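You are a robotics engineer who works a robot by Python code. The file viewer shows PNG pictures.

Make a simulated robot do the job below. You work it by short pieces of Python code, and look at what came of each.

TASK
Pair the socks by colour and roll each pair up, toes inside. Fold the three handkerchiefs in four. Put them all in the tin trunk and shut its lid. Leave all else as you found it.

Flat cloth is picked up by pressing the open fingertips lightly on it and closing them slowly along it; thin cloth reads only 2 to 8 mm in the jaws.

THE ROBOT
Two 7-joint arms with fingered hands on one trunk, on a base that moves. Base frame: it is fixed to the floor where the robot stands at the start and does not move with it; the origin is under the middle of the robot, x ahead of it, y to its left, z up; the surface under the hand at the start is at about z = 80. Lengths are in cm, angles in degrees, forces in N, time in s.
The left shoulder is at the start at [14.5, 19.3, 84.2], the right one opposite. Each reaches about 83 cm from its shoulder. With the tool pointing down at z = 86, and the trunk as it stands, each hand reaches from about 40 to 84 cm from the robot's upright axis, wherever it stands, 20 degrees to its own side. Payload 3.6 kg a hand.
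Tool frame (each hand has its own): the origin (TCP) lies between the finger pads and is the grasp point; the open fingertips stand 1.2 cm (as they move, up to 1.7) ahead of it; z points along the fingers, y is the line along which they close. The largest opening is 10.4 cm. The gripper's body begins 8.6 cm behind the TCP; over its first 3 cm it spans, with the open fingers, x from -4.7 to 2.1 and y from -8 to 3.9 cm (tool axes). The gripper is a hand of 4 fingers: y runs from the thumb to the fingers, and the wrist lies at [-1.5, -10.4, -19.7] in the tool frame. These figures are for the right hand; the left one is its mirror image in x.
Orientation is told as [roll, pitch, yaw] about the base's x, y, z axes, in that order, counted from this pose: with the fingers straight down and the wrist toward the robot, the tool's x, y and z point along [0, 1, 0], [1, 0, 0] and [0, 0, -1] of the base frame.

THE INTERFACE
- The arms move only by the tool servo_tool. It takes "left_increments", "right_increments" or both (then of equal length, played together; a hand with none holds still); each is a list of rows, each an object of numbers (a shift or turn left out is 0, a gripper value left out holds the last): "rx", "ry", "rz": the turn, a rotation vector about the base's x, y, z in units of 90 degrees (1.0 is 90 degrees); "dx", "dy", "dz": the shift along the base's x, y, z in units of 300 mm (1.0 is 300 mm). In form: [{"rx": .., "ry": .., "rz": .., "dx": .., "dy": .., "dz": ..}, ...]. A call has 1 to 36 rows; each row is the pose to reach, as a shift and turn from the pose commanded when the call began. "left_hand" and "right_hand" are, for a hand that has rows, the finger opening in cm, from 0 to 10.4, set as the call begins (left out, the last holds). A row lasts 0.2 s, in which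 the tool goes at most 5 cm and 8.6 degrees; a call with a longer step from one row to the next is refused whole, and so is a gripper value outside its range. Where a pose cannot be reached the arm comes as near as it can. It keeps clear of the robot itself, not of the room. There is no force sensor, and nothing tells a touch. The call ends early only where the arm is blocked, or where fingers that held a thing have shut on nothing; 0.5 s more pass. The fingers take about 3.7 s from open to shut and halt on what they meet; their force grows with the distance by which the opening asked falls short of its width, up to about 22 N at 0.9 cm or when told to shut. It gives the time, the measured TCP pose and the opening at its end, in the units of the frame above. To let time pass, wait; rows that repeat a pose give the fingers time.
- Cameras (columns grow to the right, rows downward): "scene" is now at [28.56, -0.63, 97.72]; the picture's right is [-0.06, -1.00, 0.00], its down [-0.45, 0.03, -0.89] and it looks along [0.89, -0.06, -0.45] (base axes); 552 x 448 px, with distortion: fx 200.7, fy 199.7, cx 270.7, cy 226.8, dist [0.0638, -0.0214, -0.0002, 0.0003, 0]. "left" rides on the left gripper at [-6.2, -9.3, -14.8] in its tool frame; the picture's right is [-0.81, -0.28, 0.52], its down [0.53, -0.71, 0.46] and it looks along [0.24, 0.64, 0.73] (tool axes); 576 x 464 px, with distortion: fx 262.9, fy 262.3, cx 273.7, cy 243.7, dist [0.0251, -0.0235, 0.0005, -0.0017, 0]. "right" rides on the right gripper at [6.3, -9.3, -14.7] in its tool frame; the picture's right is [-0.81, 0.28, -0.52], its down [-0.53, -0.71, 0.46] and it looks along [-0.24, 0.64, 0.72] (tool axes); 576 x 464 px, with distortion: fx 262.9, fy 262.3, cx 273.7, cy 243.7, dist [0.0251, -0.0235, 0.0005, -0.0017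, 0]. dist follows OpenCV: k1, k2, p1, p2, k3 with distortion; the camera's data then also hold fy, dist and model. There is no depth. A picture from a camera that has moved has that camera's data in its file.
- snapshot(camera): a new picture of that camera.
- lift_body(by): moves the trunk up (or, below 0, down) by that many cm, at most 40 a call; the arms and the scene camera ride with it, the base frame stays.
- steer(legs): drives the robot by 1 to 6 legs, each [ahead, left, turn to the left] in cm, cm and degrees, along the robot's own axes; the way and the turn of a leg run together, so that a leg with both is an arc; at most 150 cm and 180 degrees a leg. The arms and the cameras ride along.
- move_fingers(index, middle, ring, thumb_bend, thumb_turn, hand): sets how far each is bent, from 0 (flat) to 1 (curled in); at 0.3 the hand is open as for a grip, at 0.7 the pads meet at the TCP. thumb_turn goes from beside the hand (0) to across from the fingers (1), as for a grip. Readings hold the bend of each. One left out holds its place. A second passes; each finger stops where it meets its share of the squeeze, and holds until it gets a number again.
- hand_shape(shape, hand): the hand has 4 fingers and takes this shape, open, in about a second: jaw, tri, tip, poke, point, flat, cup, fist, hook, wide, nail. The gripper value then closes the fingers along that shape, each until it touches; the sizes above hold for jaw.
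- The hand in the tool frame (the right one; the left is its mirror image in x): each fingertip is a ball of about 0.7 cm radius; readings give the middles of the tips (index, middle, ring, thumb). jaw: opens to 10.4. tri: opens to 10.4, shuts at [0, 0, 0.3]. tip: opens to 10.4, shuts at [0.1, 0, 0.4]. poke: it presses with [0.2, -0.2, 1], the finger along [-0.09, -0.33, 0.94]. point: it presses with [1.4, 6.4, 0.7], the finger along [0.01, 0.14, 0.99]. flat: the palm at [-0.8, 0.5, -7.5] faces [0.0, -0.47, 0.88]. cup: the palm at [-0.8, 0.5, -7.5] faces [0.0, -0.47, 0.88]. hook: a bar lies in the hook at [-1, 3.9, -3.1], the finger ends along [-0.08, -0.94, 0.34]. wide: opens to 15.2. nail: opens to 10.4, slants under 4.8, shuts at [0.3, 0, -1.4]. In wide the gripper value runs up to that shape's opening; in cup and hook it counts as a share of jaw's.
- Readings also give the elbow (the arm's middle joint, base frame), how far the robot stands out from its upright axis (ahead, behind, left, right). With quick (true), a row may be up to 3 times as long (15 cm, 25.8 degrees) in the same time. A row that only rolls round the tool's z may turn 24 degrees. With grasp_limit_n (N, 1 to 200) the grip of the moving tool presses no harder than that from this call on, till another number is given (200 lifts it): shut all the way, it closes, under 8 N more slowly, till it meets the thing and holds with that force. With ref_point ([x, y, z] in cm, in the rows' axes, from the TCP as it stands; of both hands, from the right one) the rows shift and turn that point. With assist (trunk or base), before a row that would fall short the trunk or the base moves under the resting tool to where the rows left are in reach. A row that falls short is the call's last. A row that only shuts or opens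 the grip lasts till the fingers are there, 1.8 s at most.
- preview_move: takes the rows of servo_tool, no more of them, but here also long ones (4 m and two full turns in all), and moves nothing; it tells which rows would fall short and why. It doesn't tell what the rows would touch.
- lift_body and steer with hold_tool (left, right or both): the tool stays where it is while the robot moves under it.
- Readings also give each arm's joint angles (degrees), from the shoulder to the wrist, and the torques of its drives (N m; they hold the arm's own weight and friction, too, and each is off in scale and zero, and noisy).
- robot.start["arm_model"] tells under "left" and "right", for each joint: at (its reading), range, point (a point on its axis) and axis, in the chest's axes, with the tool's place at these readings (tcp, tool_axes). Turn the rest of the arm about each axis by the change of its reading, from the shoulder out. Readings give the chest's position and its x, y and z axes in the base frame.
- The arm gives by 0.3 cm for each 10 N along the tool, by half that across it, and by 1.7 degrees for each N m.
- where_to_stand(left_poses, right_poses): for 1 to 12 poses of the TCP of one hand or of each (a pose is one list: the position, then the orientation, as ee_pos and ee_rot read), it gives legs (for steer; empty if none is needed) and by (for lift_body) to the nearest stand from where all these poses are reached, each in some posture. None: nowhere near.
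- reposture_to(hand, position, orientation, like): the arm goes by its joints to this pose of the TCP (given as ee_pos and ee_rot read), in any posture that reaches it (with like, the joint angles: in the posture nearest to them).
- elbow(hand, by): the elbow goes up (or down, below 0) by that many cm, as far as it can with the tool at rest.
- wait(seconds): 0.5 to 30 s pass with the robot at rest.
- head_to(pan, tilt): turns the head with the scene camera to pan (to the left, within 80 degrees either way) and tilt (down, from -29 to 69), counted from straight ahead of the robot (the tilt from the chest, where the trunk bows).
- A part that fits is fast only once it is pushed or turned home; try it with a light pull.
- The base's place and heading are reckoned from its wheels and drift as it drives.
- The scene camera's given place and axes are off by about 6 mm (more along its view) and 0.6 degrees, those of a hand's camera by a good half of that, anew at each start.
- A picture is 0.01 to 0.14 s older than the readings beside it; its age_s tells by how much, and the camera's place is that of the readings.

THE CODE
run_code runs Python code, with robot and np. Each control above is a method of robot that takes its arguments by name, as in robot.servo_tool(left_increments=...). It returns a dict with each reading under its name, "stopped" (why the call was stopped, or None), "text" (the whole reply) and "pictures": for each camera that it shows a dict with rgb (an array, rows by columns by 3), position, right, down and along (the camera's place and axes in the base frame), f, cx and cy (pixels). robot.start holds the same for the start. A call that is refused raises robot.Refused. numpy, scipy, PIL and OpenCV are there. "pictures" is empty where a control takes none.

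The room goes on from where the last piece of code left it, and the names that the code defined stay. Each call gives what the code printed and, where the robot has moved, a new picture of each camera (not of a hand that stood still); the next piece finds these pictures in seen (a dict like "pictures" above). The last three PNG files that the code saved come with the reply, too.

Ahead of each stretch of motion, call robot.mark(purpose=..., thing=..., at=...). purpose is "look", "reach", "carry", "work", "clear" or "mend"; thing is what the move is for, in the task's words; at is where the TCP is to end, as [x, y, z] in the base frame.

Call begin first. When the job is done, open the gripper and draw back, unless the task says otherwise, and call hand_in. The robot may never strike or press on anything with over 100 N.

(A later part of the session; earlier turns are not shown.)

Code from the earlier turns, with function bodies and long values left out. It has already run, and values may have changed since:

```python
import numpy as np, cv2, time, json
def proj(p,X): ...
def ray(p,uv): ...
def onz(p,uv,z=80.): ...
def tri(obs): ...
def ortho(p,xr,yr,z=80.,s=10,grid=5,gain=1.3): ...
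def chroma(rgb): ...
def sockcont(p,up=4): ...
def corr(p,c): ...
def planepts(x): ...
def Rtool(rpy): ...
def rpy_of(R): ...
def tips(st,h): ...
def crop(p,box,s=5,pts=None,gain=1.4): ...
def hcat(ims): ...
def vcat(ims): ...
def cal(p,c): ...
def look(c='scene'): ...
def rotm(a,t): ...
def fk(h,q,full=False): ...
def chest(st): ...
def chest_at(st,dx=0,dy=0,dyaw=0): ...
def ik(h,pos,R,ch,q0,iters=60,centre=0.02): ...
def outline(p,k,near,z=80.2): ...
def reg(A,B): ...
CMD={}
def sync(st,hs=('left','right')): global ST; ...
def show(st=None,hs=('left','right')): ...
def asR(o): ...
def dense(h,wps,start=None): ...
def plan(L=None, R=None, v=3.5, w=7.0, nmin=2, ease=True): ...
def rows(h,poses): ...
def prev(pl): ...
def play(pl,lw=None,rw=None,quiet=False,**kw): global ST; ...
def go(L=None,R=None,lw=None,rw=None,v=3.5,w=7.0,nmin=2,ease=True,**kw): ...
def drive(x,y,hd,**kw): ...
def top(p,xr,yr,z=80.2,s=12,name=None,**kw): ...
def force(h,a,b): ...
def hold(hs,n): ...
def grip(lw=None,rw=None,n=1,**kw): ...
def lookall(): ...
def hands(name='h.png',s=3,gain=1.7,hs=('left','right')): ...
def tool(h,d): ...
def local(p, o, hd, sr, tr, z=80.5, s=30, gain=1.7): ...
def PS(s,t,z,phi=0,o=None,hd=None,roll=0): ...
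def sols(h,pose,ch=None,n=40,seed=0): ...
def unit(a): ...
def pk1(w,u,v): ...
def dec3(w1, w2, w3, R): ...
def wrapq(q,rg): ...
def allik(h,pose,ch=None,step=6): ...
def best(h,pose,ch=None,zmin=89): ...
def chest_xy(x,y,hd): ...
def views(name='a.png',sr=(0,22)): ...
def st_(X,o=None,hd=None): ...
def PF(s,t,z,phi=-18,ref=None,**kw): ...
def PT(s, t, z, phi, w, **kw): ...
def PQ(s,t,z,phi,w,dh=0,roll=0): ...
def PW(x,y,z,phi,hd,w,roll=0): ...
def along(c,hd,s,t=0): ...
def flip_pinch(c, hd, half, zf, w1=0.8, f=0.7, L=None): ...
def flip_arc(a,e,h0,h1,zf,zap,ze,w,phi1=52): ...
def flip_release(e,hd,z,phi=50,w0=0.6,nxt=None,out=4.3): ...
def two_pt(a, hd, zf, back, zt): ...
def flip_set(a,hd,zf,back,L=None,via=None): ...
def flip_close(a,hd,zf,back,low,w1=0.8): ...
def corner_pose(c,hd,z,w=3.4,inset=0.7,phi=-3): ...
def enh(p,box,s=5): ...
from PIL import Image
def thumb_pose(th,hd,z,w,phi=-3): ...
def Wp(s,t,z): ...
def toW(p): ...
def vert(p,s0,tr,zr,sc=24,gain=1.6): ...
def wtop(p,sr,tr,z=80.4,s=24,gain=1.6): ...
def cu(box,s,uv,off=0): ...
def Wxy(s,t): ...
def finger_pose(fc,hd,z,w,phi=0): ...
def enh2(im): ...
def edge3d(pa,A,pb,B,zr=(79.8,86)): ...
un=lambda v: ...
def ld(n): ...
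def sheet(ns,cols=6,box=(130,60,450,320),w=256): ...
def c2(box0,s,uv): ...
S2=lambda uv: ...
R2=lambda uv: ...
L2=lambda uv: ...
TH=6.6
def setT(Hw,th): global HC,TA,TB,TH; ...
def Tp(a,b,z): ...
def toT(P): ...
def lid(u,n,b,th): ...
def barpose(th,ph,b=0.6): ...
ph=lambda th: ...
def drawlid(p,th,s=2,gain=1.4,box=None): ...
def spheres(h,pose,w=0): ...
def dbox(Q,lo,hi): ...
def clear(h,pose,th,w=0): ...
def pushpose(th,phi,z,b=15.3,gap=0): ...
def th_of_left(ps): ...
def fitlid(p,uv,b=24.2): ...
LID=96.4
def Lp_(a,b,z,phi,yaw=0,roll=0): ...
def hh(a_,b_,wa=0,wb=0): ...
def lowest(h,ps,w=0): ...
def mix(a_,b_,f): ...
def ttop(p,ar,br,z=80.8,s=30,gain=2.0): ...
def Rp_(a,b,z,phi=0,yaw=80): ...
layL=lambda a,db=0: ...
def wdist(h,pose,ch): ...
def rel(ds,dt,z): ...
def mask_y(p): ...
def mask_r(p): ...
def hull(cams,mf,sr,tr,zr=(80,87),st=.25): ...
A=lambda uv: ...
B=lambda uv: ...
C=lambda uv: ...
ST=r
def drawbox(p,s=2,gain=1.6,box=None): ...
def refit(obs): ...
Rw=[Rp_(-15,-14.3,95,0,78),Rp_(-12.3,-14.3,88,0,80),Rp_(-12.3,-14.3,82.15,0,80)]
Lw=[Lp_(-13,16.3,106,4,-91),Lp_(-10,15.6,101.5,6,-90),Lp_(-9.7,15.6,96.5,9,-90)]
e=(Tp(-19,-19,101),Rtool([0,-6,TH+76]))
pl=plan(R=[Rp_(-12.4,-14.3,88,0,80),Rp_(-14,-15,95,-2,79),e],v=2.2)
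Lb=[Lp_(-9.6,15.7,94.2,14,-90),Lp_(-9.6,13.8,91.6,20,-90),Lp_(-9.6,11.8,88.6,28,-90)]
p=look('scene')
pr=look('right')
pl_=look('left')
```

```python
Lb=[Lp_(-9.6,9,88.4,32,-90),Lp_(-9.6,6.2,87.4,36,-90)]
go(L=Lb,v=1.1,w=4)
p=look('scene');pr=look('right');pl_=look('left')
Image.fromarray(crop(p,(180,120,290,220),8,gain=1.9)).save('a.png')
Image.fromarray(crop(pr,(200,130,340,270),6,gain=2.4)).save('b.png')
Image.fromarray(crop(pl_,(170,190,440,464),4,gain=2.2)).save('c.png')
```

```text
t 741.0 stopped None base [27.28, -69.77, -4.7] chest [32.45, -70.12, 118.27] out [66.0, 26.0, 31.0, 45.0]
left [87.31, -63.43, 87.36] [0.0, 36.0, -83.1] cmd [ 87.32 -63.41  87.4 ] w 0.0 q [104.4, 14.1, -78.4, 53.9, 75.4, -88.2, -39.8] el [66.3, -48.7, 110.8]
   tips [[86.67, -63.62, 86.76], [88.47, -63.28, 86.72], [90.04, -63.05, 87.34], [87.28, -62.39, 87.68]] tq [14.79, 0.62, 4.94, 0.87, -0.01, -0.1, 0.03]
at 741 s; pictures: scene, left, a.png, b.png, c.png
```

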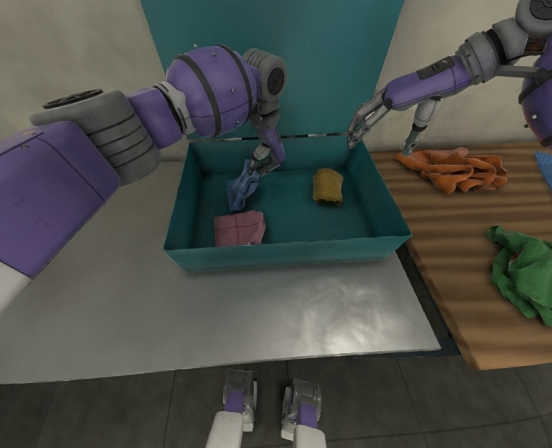

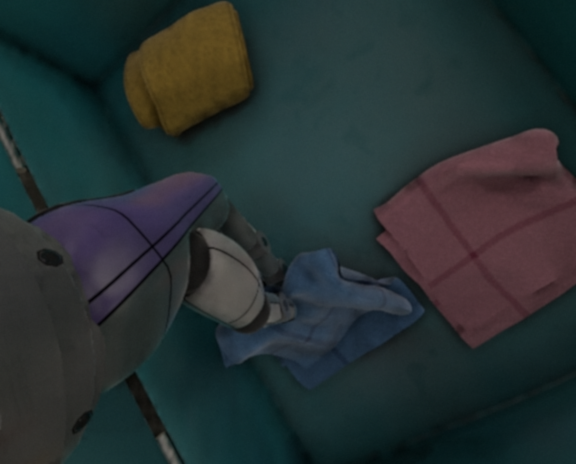

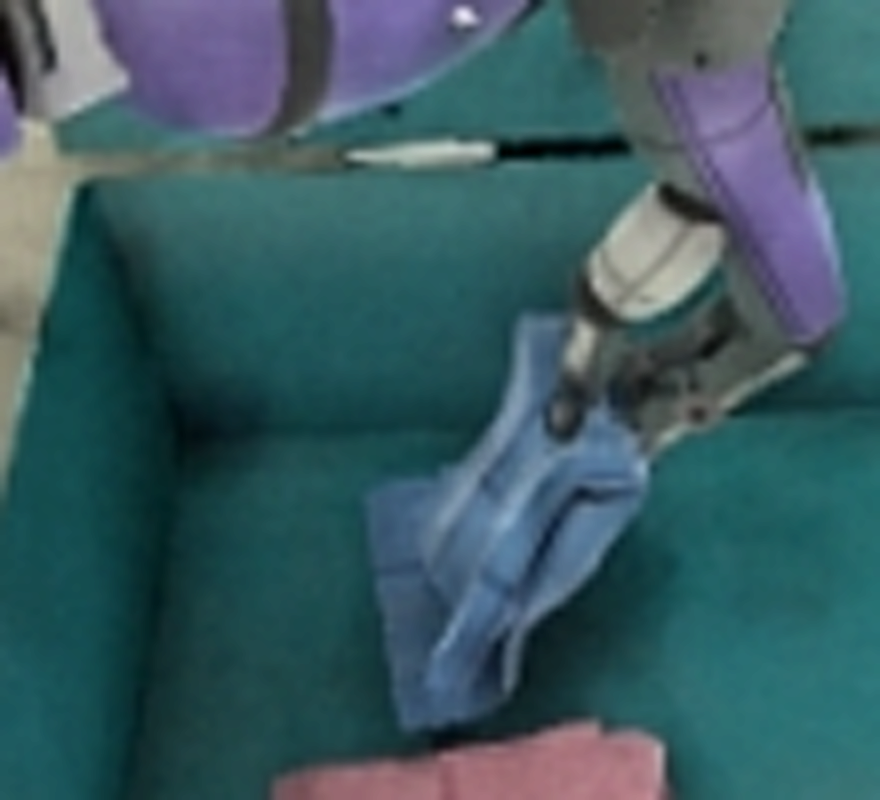

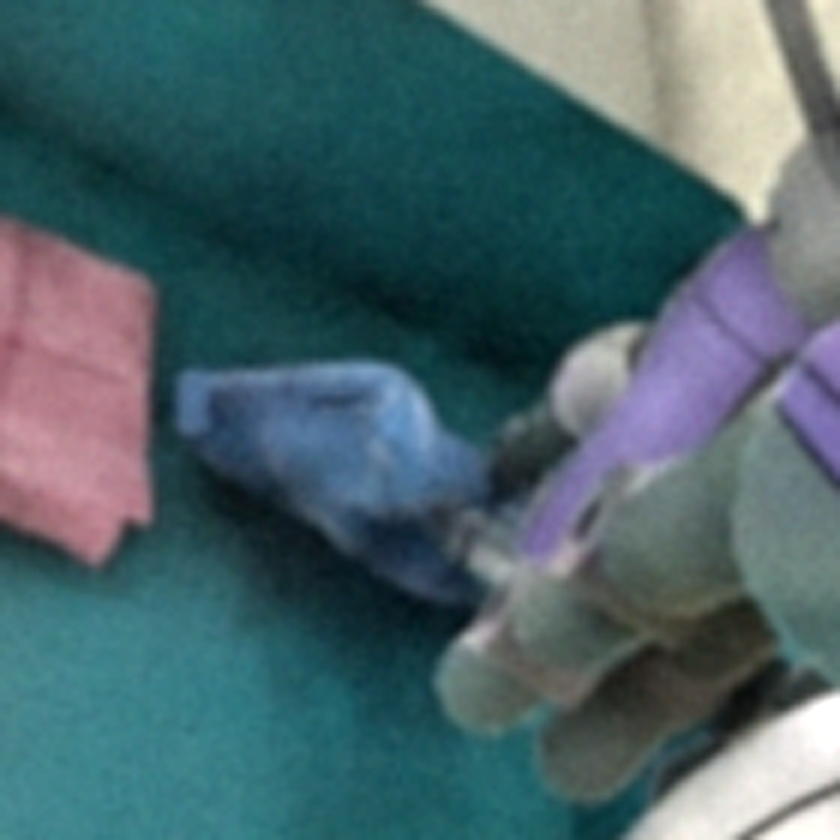

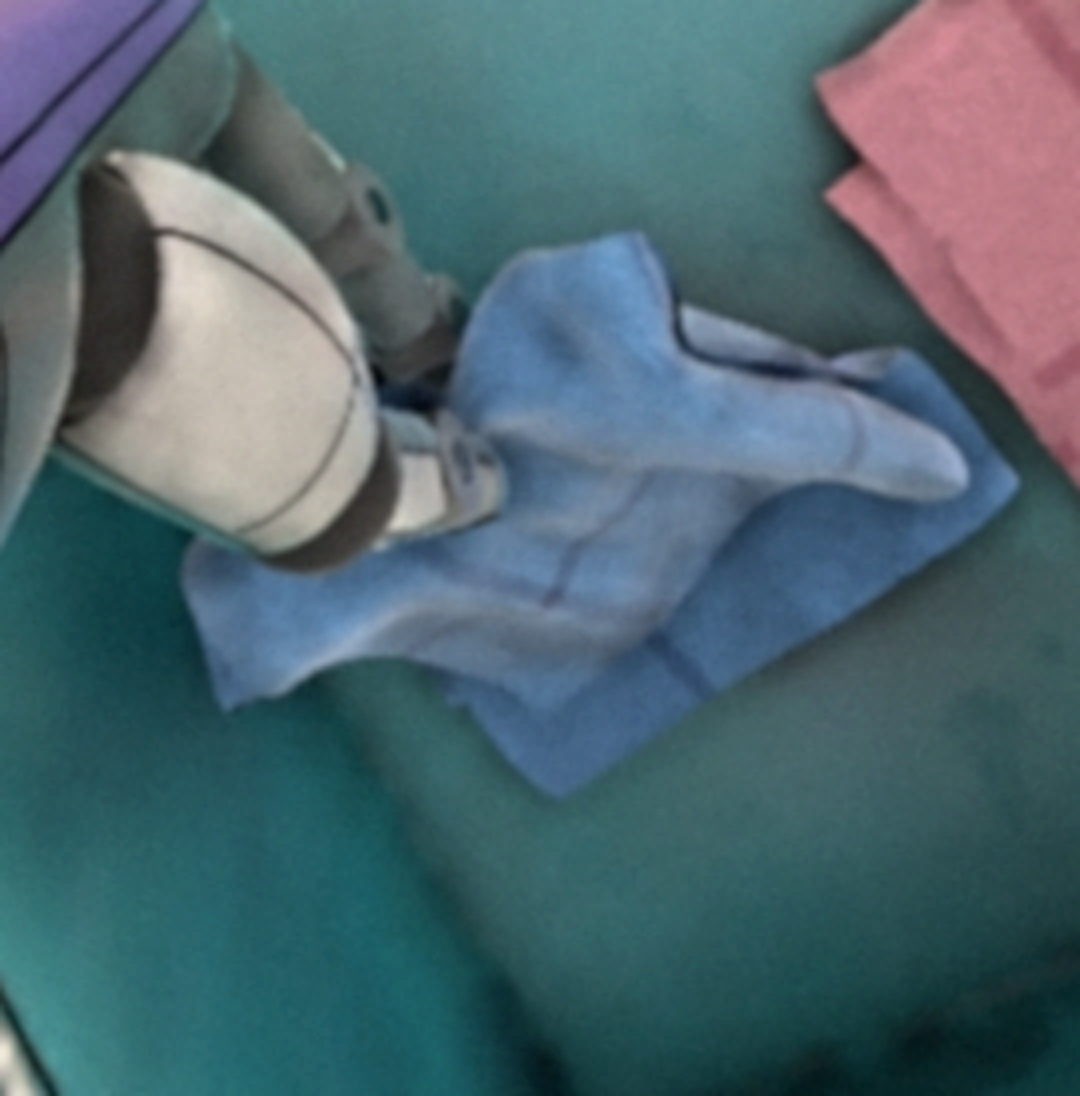

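```python
A=lambda uv:(p,cu((180,120),8,uv));C=lambda uv:(pl_,cu((170,190),4,uv))
for nm,obs in dict(Ffar=[A((365,490)),C((560,797))],Fnear=[A((405,730)),C((1017,485))],Tnear=[A((432,685)),C((962,480))],Tfar=[A((440,470)),C((548,708))],Tcross=[A((487,490)),C((553,600))],Tstripe=[A((425,555)),C((655,630))]).items():
    X,e=tri(obs);print(nm,toT(X).round(1),e)
Image.fromarray(ttop(pl_,(-22,0),(-2,22),s=36,gain=2.4)).save('a.png')
im=pl_['rgb'][250:400,200:430].astype(float);g=cv2.GaussianBlur(im,(0,0),.8).mean(2);g=np.clip((g-30)/(85-30),0,1)*255
Image.fromarray(cv2.resize(g.astype(np.uint8),None,fx=5,fy=5,interpolation=cv2.INTER_CUBIC)).save('b.png')
```

```text
Ffar [-5.3 15.7 81.1] [0.09 0.09]
Fnear [-17.6  13.7  81.4] [0.03 0.03]
Tnear [-16.7  12.6  82.7] [0.07 0.07]
Tfar [-7.5 12.4 84.1] [0.13 0.13]
Tcross [-8.8 10.6 84.2] [0.09 0.09]
Tstripe [-9.5 13.1 81.7] [0.1 0.1]
at 741 s; pictures: a.png, b.png
```

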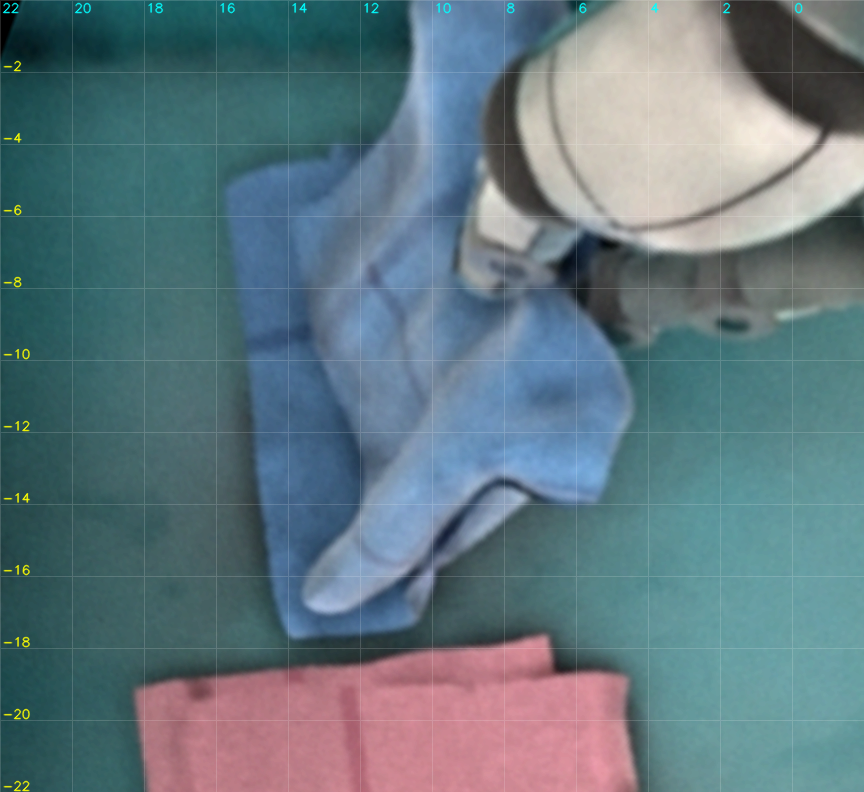

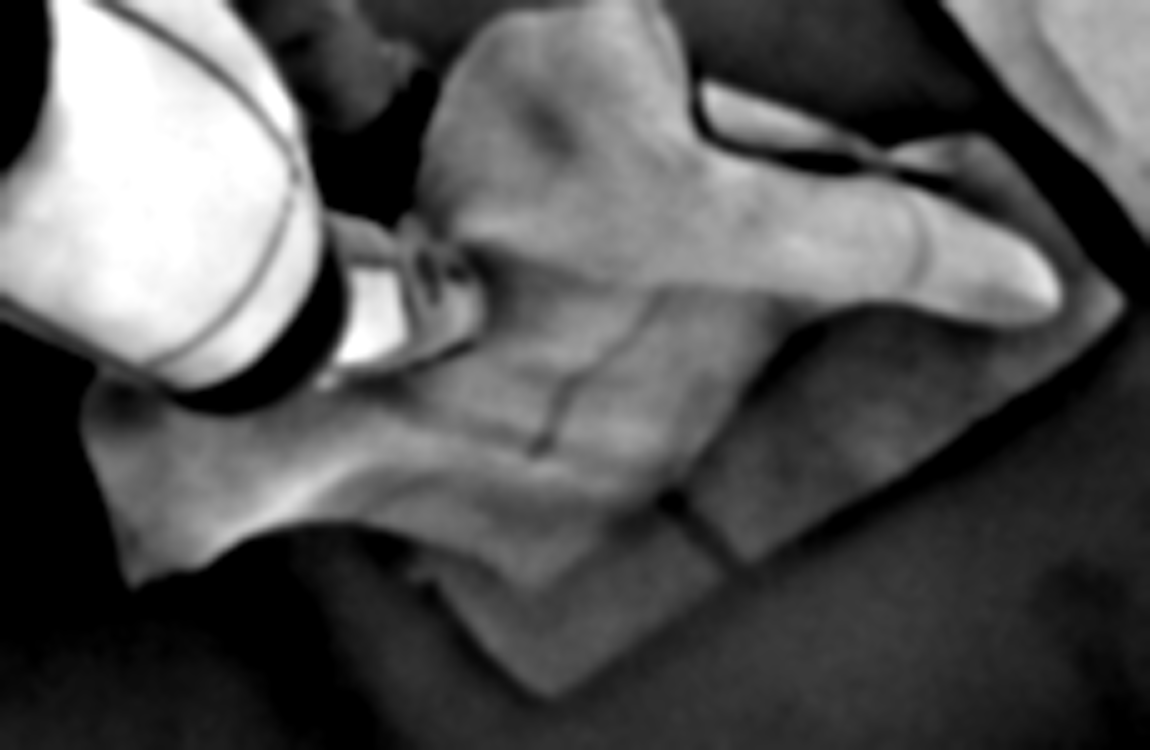

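```python
Lb=[Lp_(-9.7,4.8,85.4,41,-90),Lp_(-9.8,3.8,83.1,46,-90)]
go(L=Lb,v=0.9,w=3.5)
p=look('scene');pr=look('right');pl_=look('left')
Image.fromarray(crop(p,(200,140,300,225),9,gain=1.9)).save('a.png')
Image.fromarray(ttop(pl_,(-22,0),(-2,22),s=36,gain=2.4)).save('b.png')
Image.fromarray(crop(pl_,(170,190,440,464),4,gain=2.2)).save('c.png')
```

```text
t 743.3 stopped None base [27.28, -69.77, -4.7] chest [32.44, -70.13, 118.27] out [68.0, 26.0, 26.0, 45.0]
left [87.35, -65.81, 83.09] [-0.4, 46.0, -83.1] cmd [ 87.41 -65.82  83.1 ] w 0.0 q [102.9, -3.0, -83.4, 28.6, 70.1, -86.9, -45.8] el [65.3, -58.0, 109.7]
   tips [[86.66, -65.97, 82.52], [88.49, -65.55, 82.46], [90.18, -65.37, 83.04], [87.33, -64.84, 83.59]] tq [14.94, -0.65, 2.7, 0.6, -0.18, -0.16, 0.06]
at 743 s; pictures: scene, left, a.png, b.png, c.png
```

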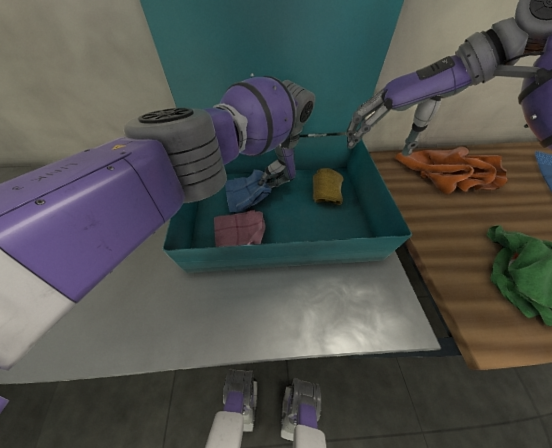

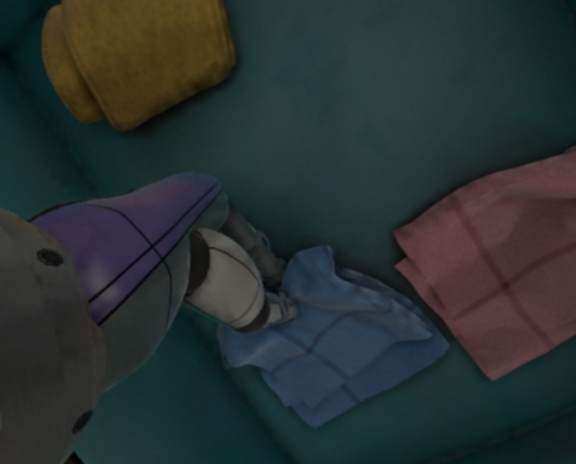

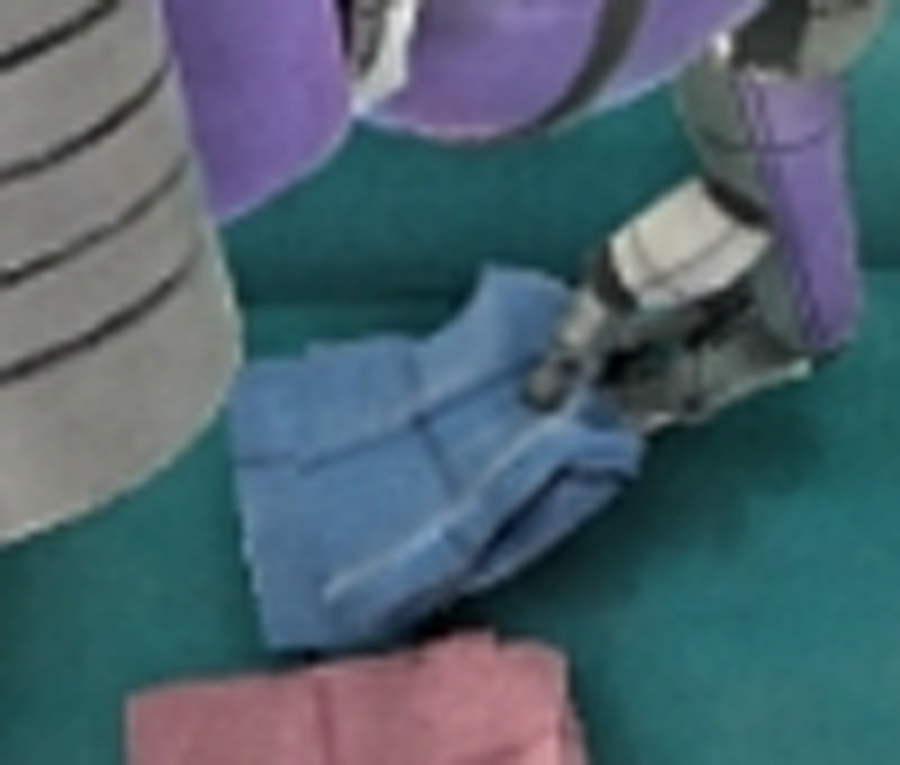

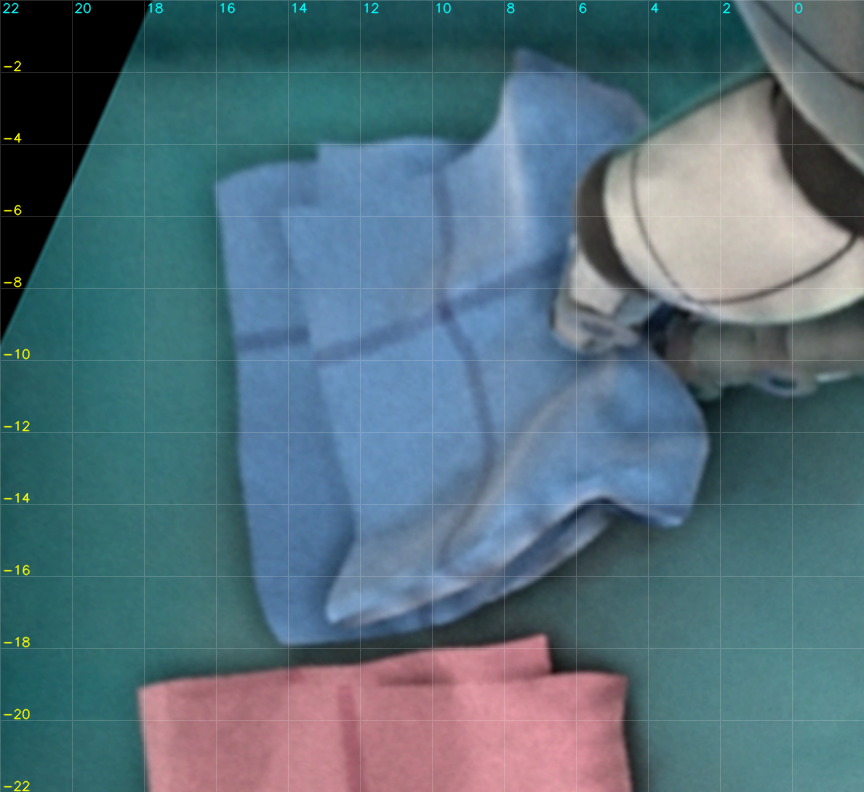

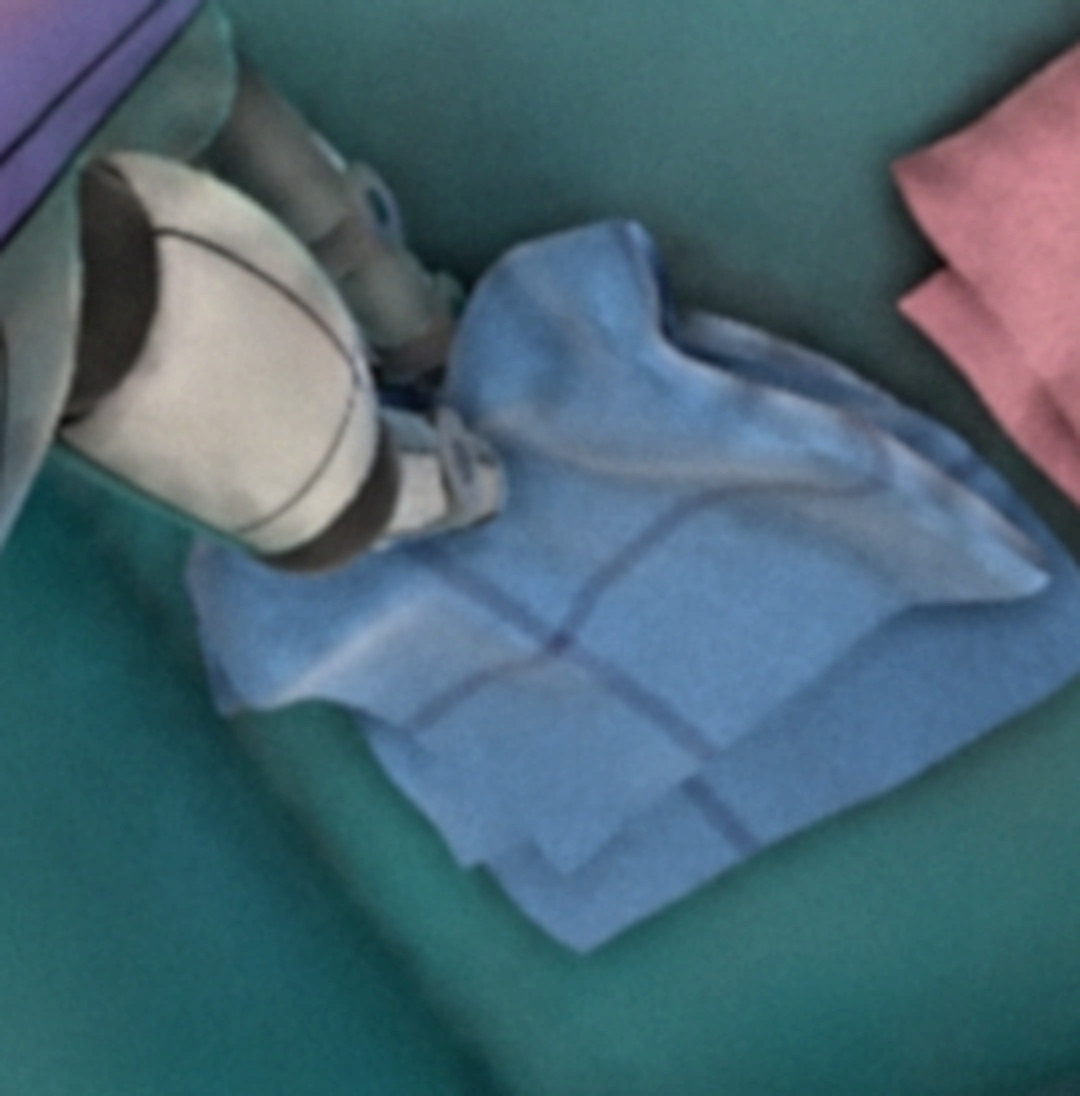

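```python
e=Lp_(-10.2,-1.4,83.2,35,-90)
ok=prev(plan(L=[Lp_(-9.8,3.5,83.25,45,-90),e],v=.9,w=3));print(hh(e,CMD['right'],3,9.4))
if ok:
    robot.mark(purpose='clear',thing='blue handkerchief',at=e[0].round(1).tolist())
    play(plan(L=[Lp_(-9.8,3.5,83.25,45,-90)],nmin=5,ease=False),lw=3.0,grasp_limit_n=200,quiet=True)
    pa=look('left')
    go(L=[e],v=0.9,w=3)
    p=look('scene');pr=look('right');pl_=look('left')
    Image.fromarray(crop(p,(200,140,310,225),9,gain=1.9)).save('a.png')
    Image.fromarray(hcat([crop(pa,(170,190,470,464),2,gain=2.2),crop(pl_,(200,190,500,464),2,gain=2.2)])).save('c.png')
    Image.fromarray(ttop(pl_,(-22,0),(-4,20),s=36,gain=2.4)).save('b.png')
```

```text
8 rows: every row is in reach
left fingertips at the last pose, as now bent (base frame): [[87.0, -71.2, 82.6], [88.8, -70.9, 82.6], [90.3, -70.7, 83.1], [87.6, -69.9, 83.5]]
5.8
t 746.7 stopped None base [27.28, -69.77, -4.7] chest [32.44, -70.13, 118.27] out [67.0, 26.0, 26.0, 45.0]
left [87.65, -71.07, 83.18] [-0.1, 35.1, -83.0] cmd [ 87.65 -71.03  83.2 ] w 2.93 q [102.4, -4.3, -77.8, 28.9, 72.4, -81.7, -45.9] el [65.2, -58.6, 109.8]
   tips [[87.24, -72.73, 81.59], [88.9, -72.58, 81.54], [90.59, -72.49, 81.91], [87.36, -68.94, 84.31]] tq [15.25, -0.75, 2.68, 0.57, 0.05, -0.08, -0.05]
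at 747 s; pictures: scene, left, a.png, c.png, b.png
```

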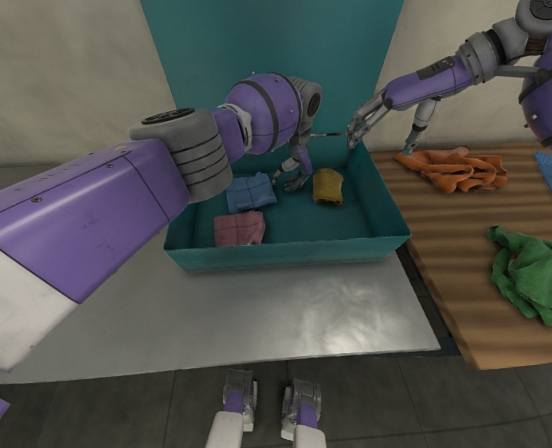

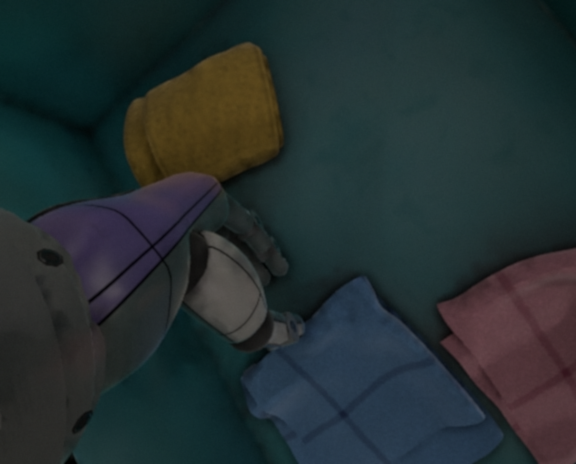

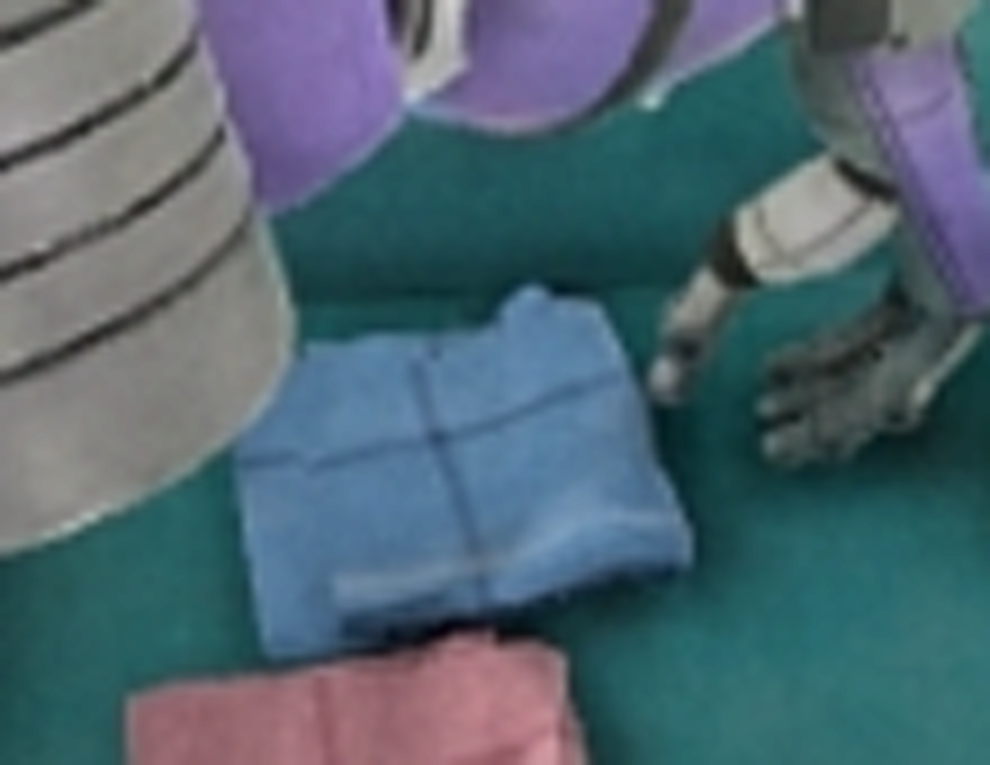

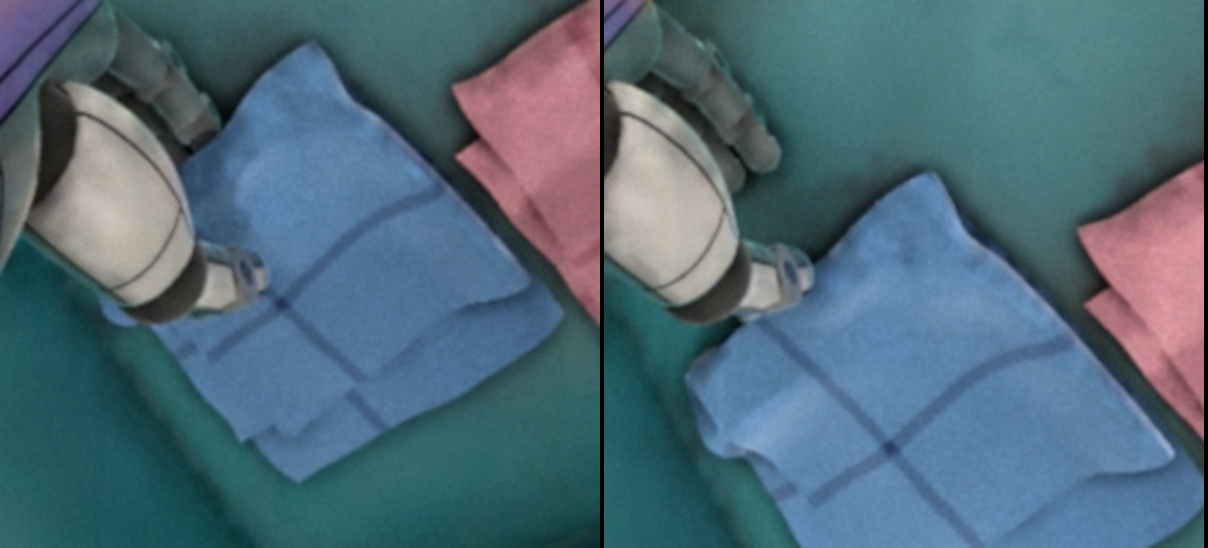

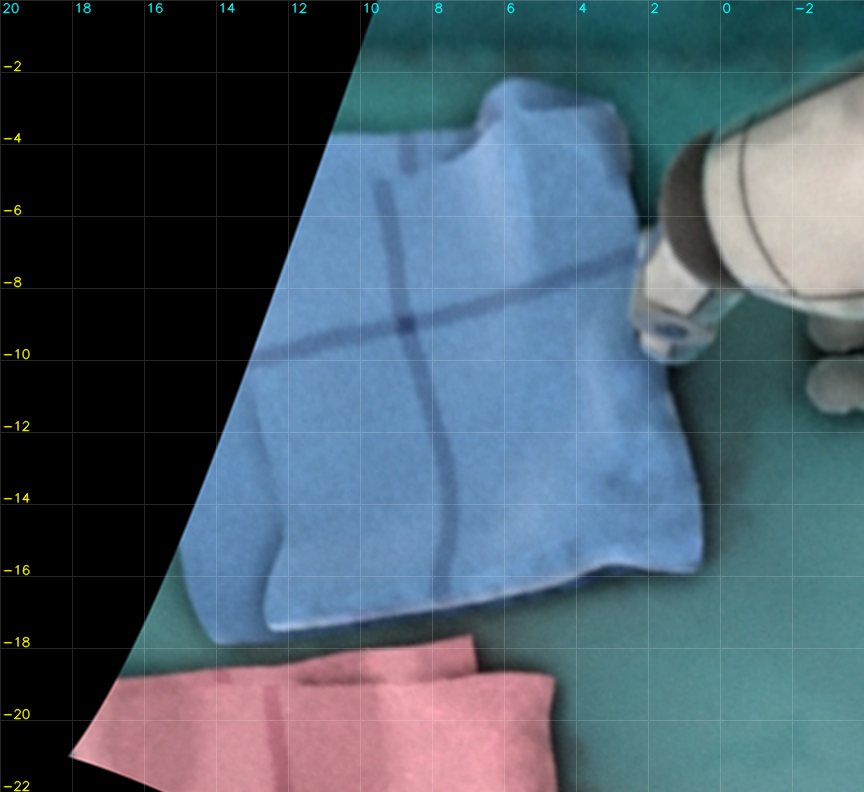

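```python
def relh(ds,dt,z,rpy):
    bx,by,bh=ST['robot x, y, heading'];t=np.radians(bh)
    return (np.array([bx+ds*np.cos(t)-dt*np.sin(t),by+ds*np.sin(t)+dt*np.cos(t),z]),Rtool([rpy[0],rpy[1],rpy[2]+bh]))
Lw=[Lp_(-11,-1.6,88,28,-90),Lp_(-17,4,96,14,-91),relh(41,12,99,[0,0,-92])]
Re=relh(46,-14,99,[0,0,80]);R0_=CMD['right']
pl=plan(L=Lw,R=[R0_,mix(R0_,Re,.3),Re],v=2.6,w=6)
print([clear('left',q,LID,3)['box'] for q in pl['left']],[clear('left',q,LID,3)['lid'] for q in pl['left']],[hh(a_,b_,5,10) for a_,b_ in zip(pl['left'],pl['right'])])
if prev(pl):
    robot.mark(purpose='clear',thing='blue handkerchief',at=Lw[-1][0].round(1).tolist())
    play(pl,lw=4.9,rw=10.4)
    p=look('scene');pr=look('right');pl_=look('left')
    Image.fromarray(ttop(pr,(-36,0),(-24,24),s=20)).save('a.png')
    robot.mark(purpose='reach',thing='white handkerchief and red sock roll',at=Wp(46.5,-6.7,81).round(1).tolist())
    b=Wp(16,-11,0);drive(b[0],b[1],5.3)
    r=robot.head_to(pan=0,tilt=62);ST=r
    p=look('scene');pr=look('right');pl_=look('left')
    Image.fromarray(wtop(p,(34,72),(-28,12),z=80.6,s=24)).save('b.png')
    Image.fromarray(wtop(pl_,(36,60),(-14,10),z=80.6,s=36)).save('c.png')
```

```text
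[4.6, 4.9, 5.9, 7.2, 8.4, 9.7, 11.3, 13.2, 14.3, 12.7, 11.1, 9.6, 8.6, 8.1] [5.1, 5.5, 6.3, 7.4, 8.7, 10.1, 11.6, 13.3, 14.7, 16.3, 17.8, 19.4, 20.6, 21.1] [6.0, 6.2, 6.0, 5.9, 6.7, 7.7, 9.1, 10.2, 11.5, 12.7, 13.3, 13.9, 14.3, 14.6]
14 rows: every row is in reach
left fingertips at the last pose, as now bent (base frame): [[68.3, -63.3, 98.6], [69.9, -63.6, 98.6], [71.6, -63.7, 99.0], [69.4, -58.8, 98.7]]
right fingertips at the last pose, as now bent (base frame): [[72.8, -82.1, 98.6], [74.4, -82.6, 98.6], [76.1, -82.9, 99.0], [70.6, -92.8, 98.7]]
t 750.0 stopped None base [27.28, -69.77, -4.7] chest [32.43, -70.11, 118.22] out [51.0, 26.0, 51.0, 50.0]
left [69.07, -61.11, 99.0] [0.0, 0.1, -96.8] cmd [ 69.13 -61.17  99.  ] w 4.62 q [91.5, 55.4, -54.7, 117.7, 103.7, -77.6, -34.5] el [56.0, -28.3, 110.1]
   tips [[68.09, -64.06, 98.57], [69.78, -64.47, 98.56], [71.46, -64.62, 98.98], [69.4, -57.99, 98.67]] tq [9.85, 1.98, 6.56, 0.07, 0.59, 0.3, 0.09]
right [72.0, -87.49, 99.02] [-0.2, 0.1, 75.2] cmd [ 71.98 -87.49  99.  ] w 9.93 q [84.1, 51.3, -42.9, 110.5, 95.0, -82.4, -29.2] el [49.5, -114.0, 107.4]
   tips [[72.89, -81.63, 98.68], [74.55, -82.1, 98.62], [76.21, -82.49, 99.01], [70.47, -93.3, 98.84]] tq [12.83, 2.54, 6.5, 1.65, 0.47, 0.46, -0.02]
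t 755.8 stopped None base [17.25, -10.59, 5.6] chest [22.38, -10.19, 118.22] out [51.0, 26.0, 51.0, 50.0]
left [56.91, 5.0, 98.99] [-0.1, 0.1, -86.7] cmd [56.91  5.   98.99] w 4.62 q [91.5, 55.3, -54.8, 117.6, 103.7, -77.7, -34.3] el [38.4, 35.1, 110.1]
   tips [[56.47, 1.92, 98.57], [58.19, 1.82, 98.55], [59.88, 1.97, 98.97], [56.69, 8.13, 98.66]] tq [9.57, 2.24, 6.64, 0.14, 0.58, 0.32, 0.1]
right [64.3, -20.41, 98.99] [-0.2, 0.0, 85.3] cmd [ 64.3  -20.41  98.99] w 9.93 q [84.0, 51.3, -42.9, 110.6, 95.0, -82.4, -29.2] el [46.8, -50.4, 107.4]
   tips [[64.15, -14.49, 98.66], [65.87, -14.66, 98.6], [67.56, -14.75, 98.99], [63.81, -26.4, 98.8]] tq [13.0, 3.22, 6.2, 1.62, 0.4, 0.57, -0.02]
at 757 s; pictures: scene, right, left, a.png, b.png, c.png
```

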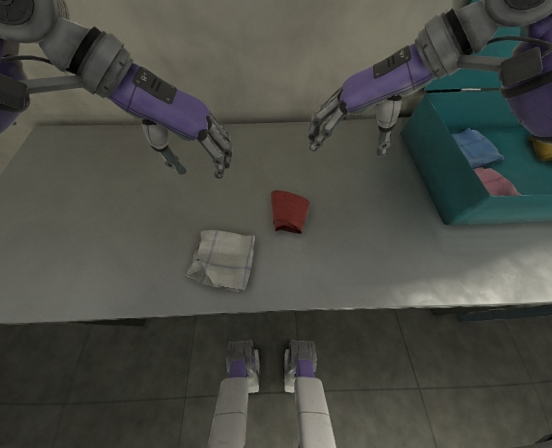

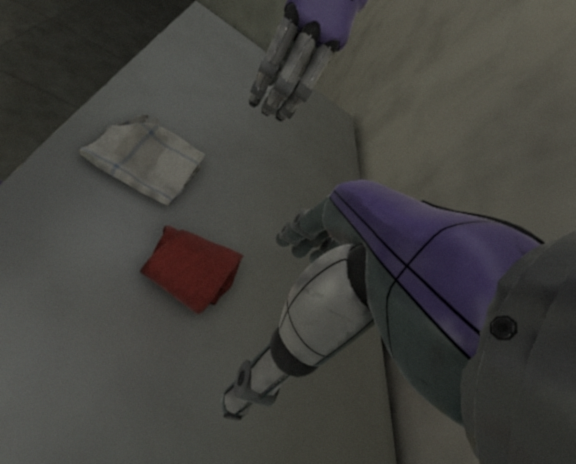

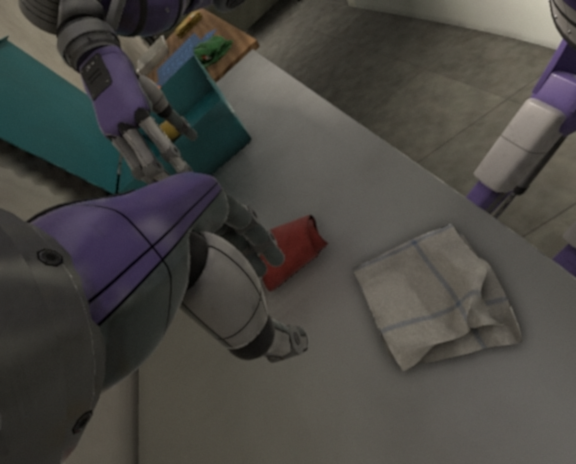

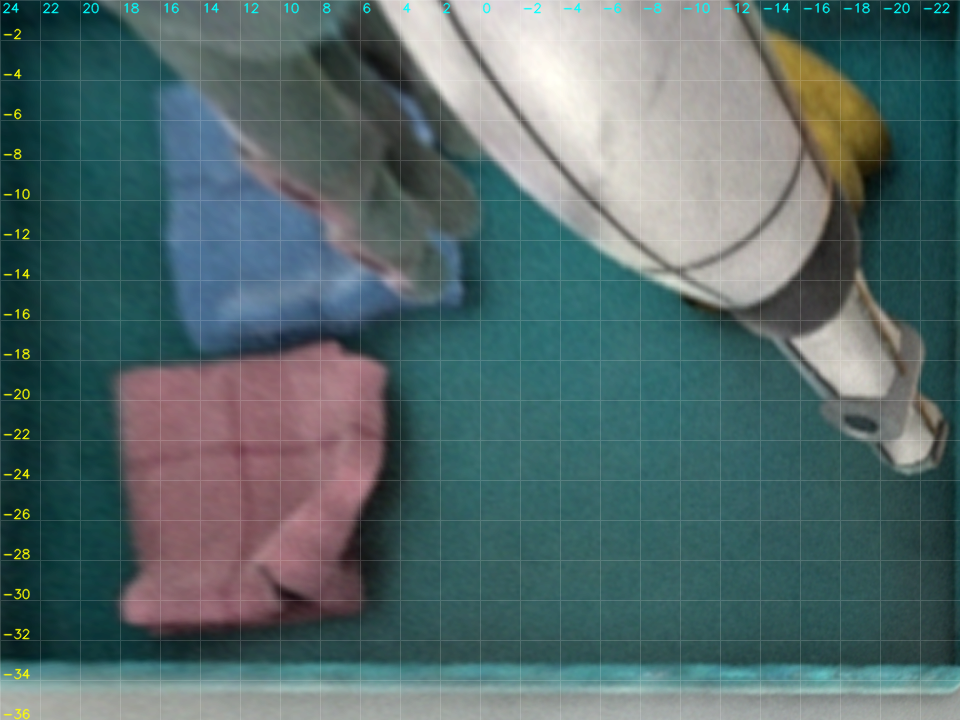

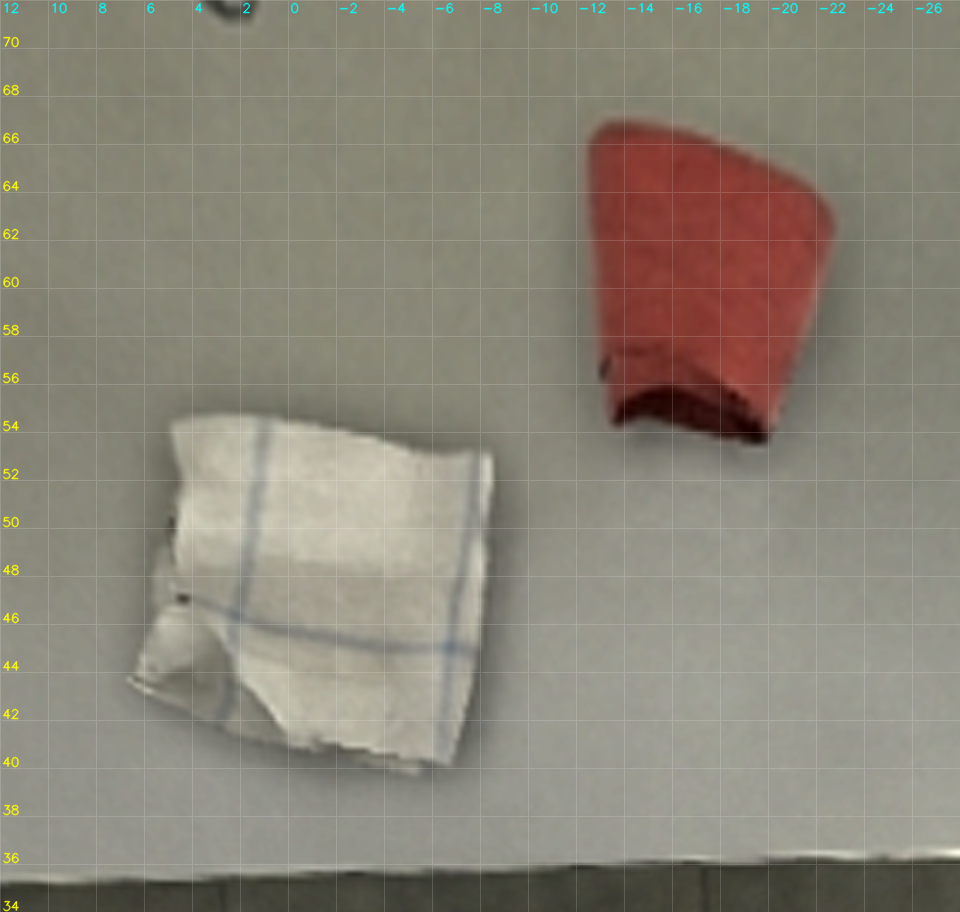

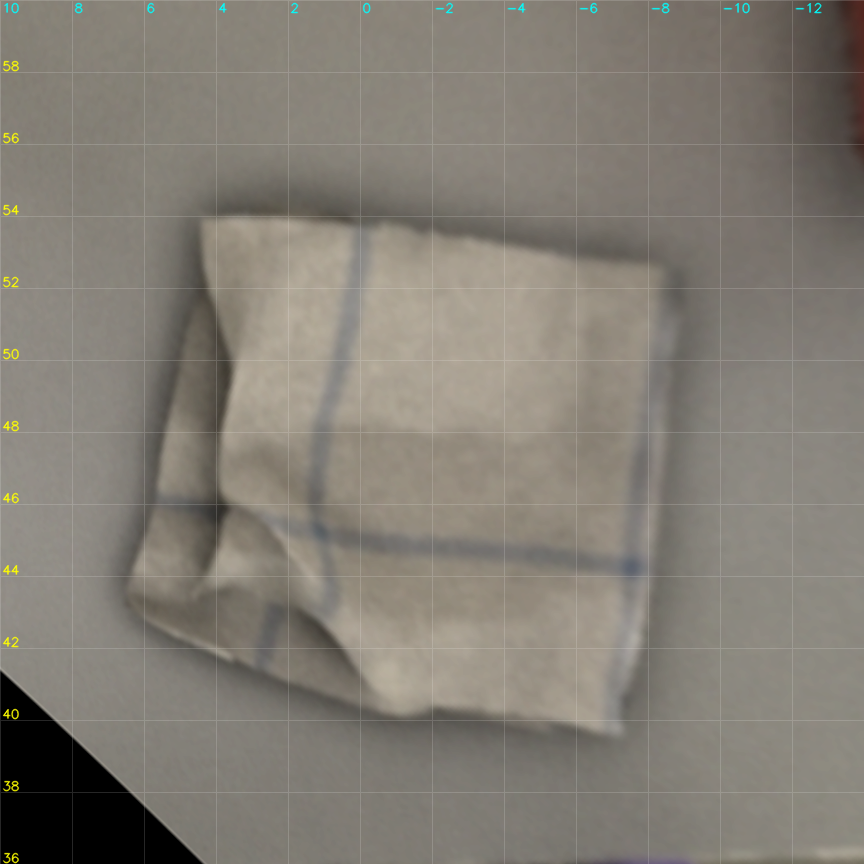

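```python
V=hull([p,pr],mask_r,(50,70),(-26,-8))
for z in (80.5,81.5,82.5,83.5):
    q=V[abs(V[:,2]-z)<.1];print(z,q[:,:2].min(0),q[:,:2].max(0),q[:,:2].mean(0).round(1))
for s_ in range(54,66,2):
    q=V[(abs(V[:,0]-s_)<.1)&(V[:,2]<83)&(V[:,2]>80.7)]
    if len(q): print('s',s_,q[:,1].min(),q[:,1].max())
Image.fromarray(hcat([wtop(p,(50,70),(-26,-8),z=82,s=28),wtop(pr,(50,70),(-26,-8),z=82,s=28)])).save('a.png')
Image.fromarray(crop(pr,(70,100,260,320),5,gain=1.9)).save('b.png')
```

```text
80.5 [ 54.   -21.75] [ 65.25 -12.75] [ 59.8 -16.8]
81.5 [ 53.75 -22.  ] [ 65.   -12.75] [ 59.5 -16.9]
82.5 [ 53.75 -21.75] [ 64.5  -12.75] [ 59.3 -16.9]
83.5 [ 54.  -21.5] [ 64.25 -13.25] [ 59.  -17.1]
s 54 -19.5 -13.75
s 56 -20.5 -13.25
s 58 -21.0 -13.25
s 60 -21.75 -13.0
s 62 -21.75 -13.0
s 64 -18.5 -12.75
at 757 s; pictures: a.png, b.png
```

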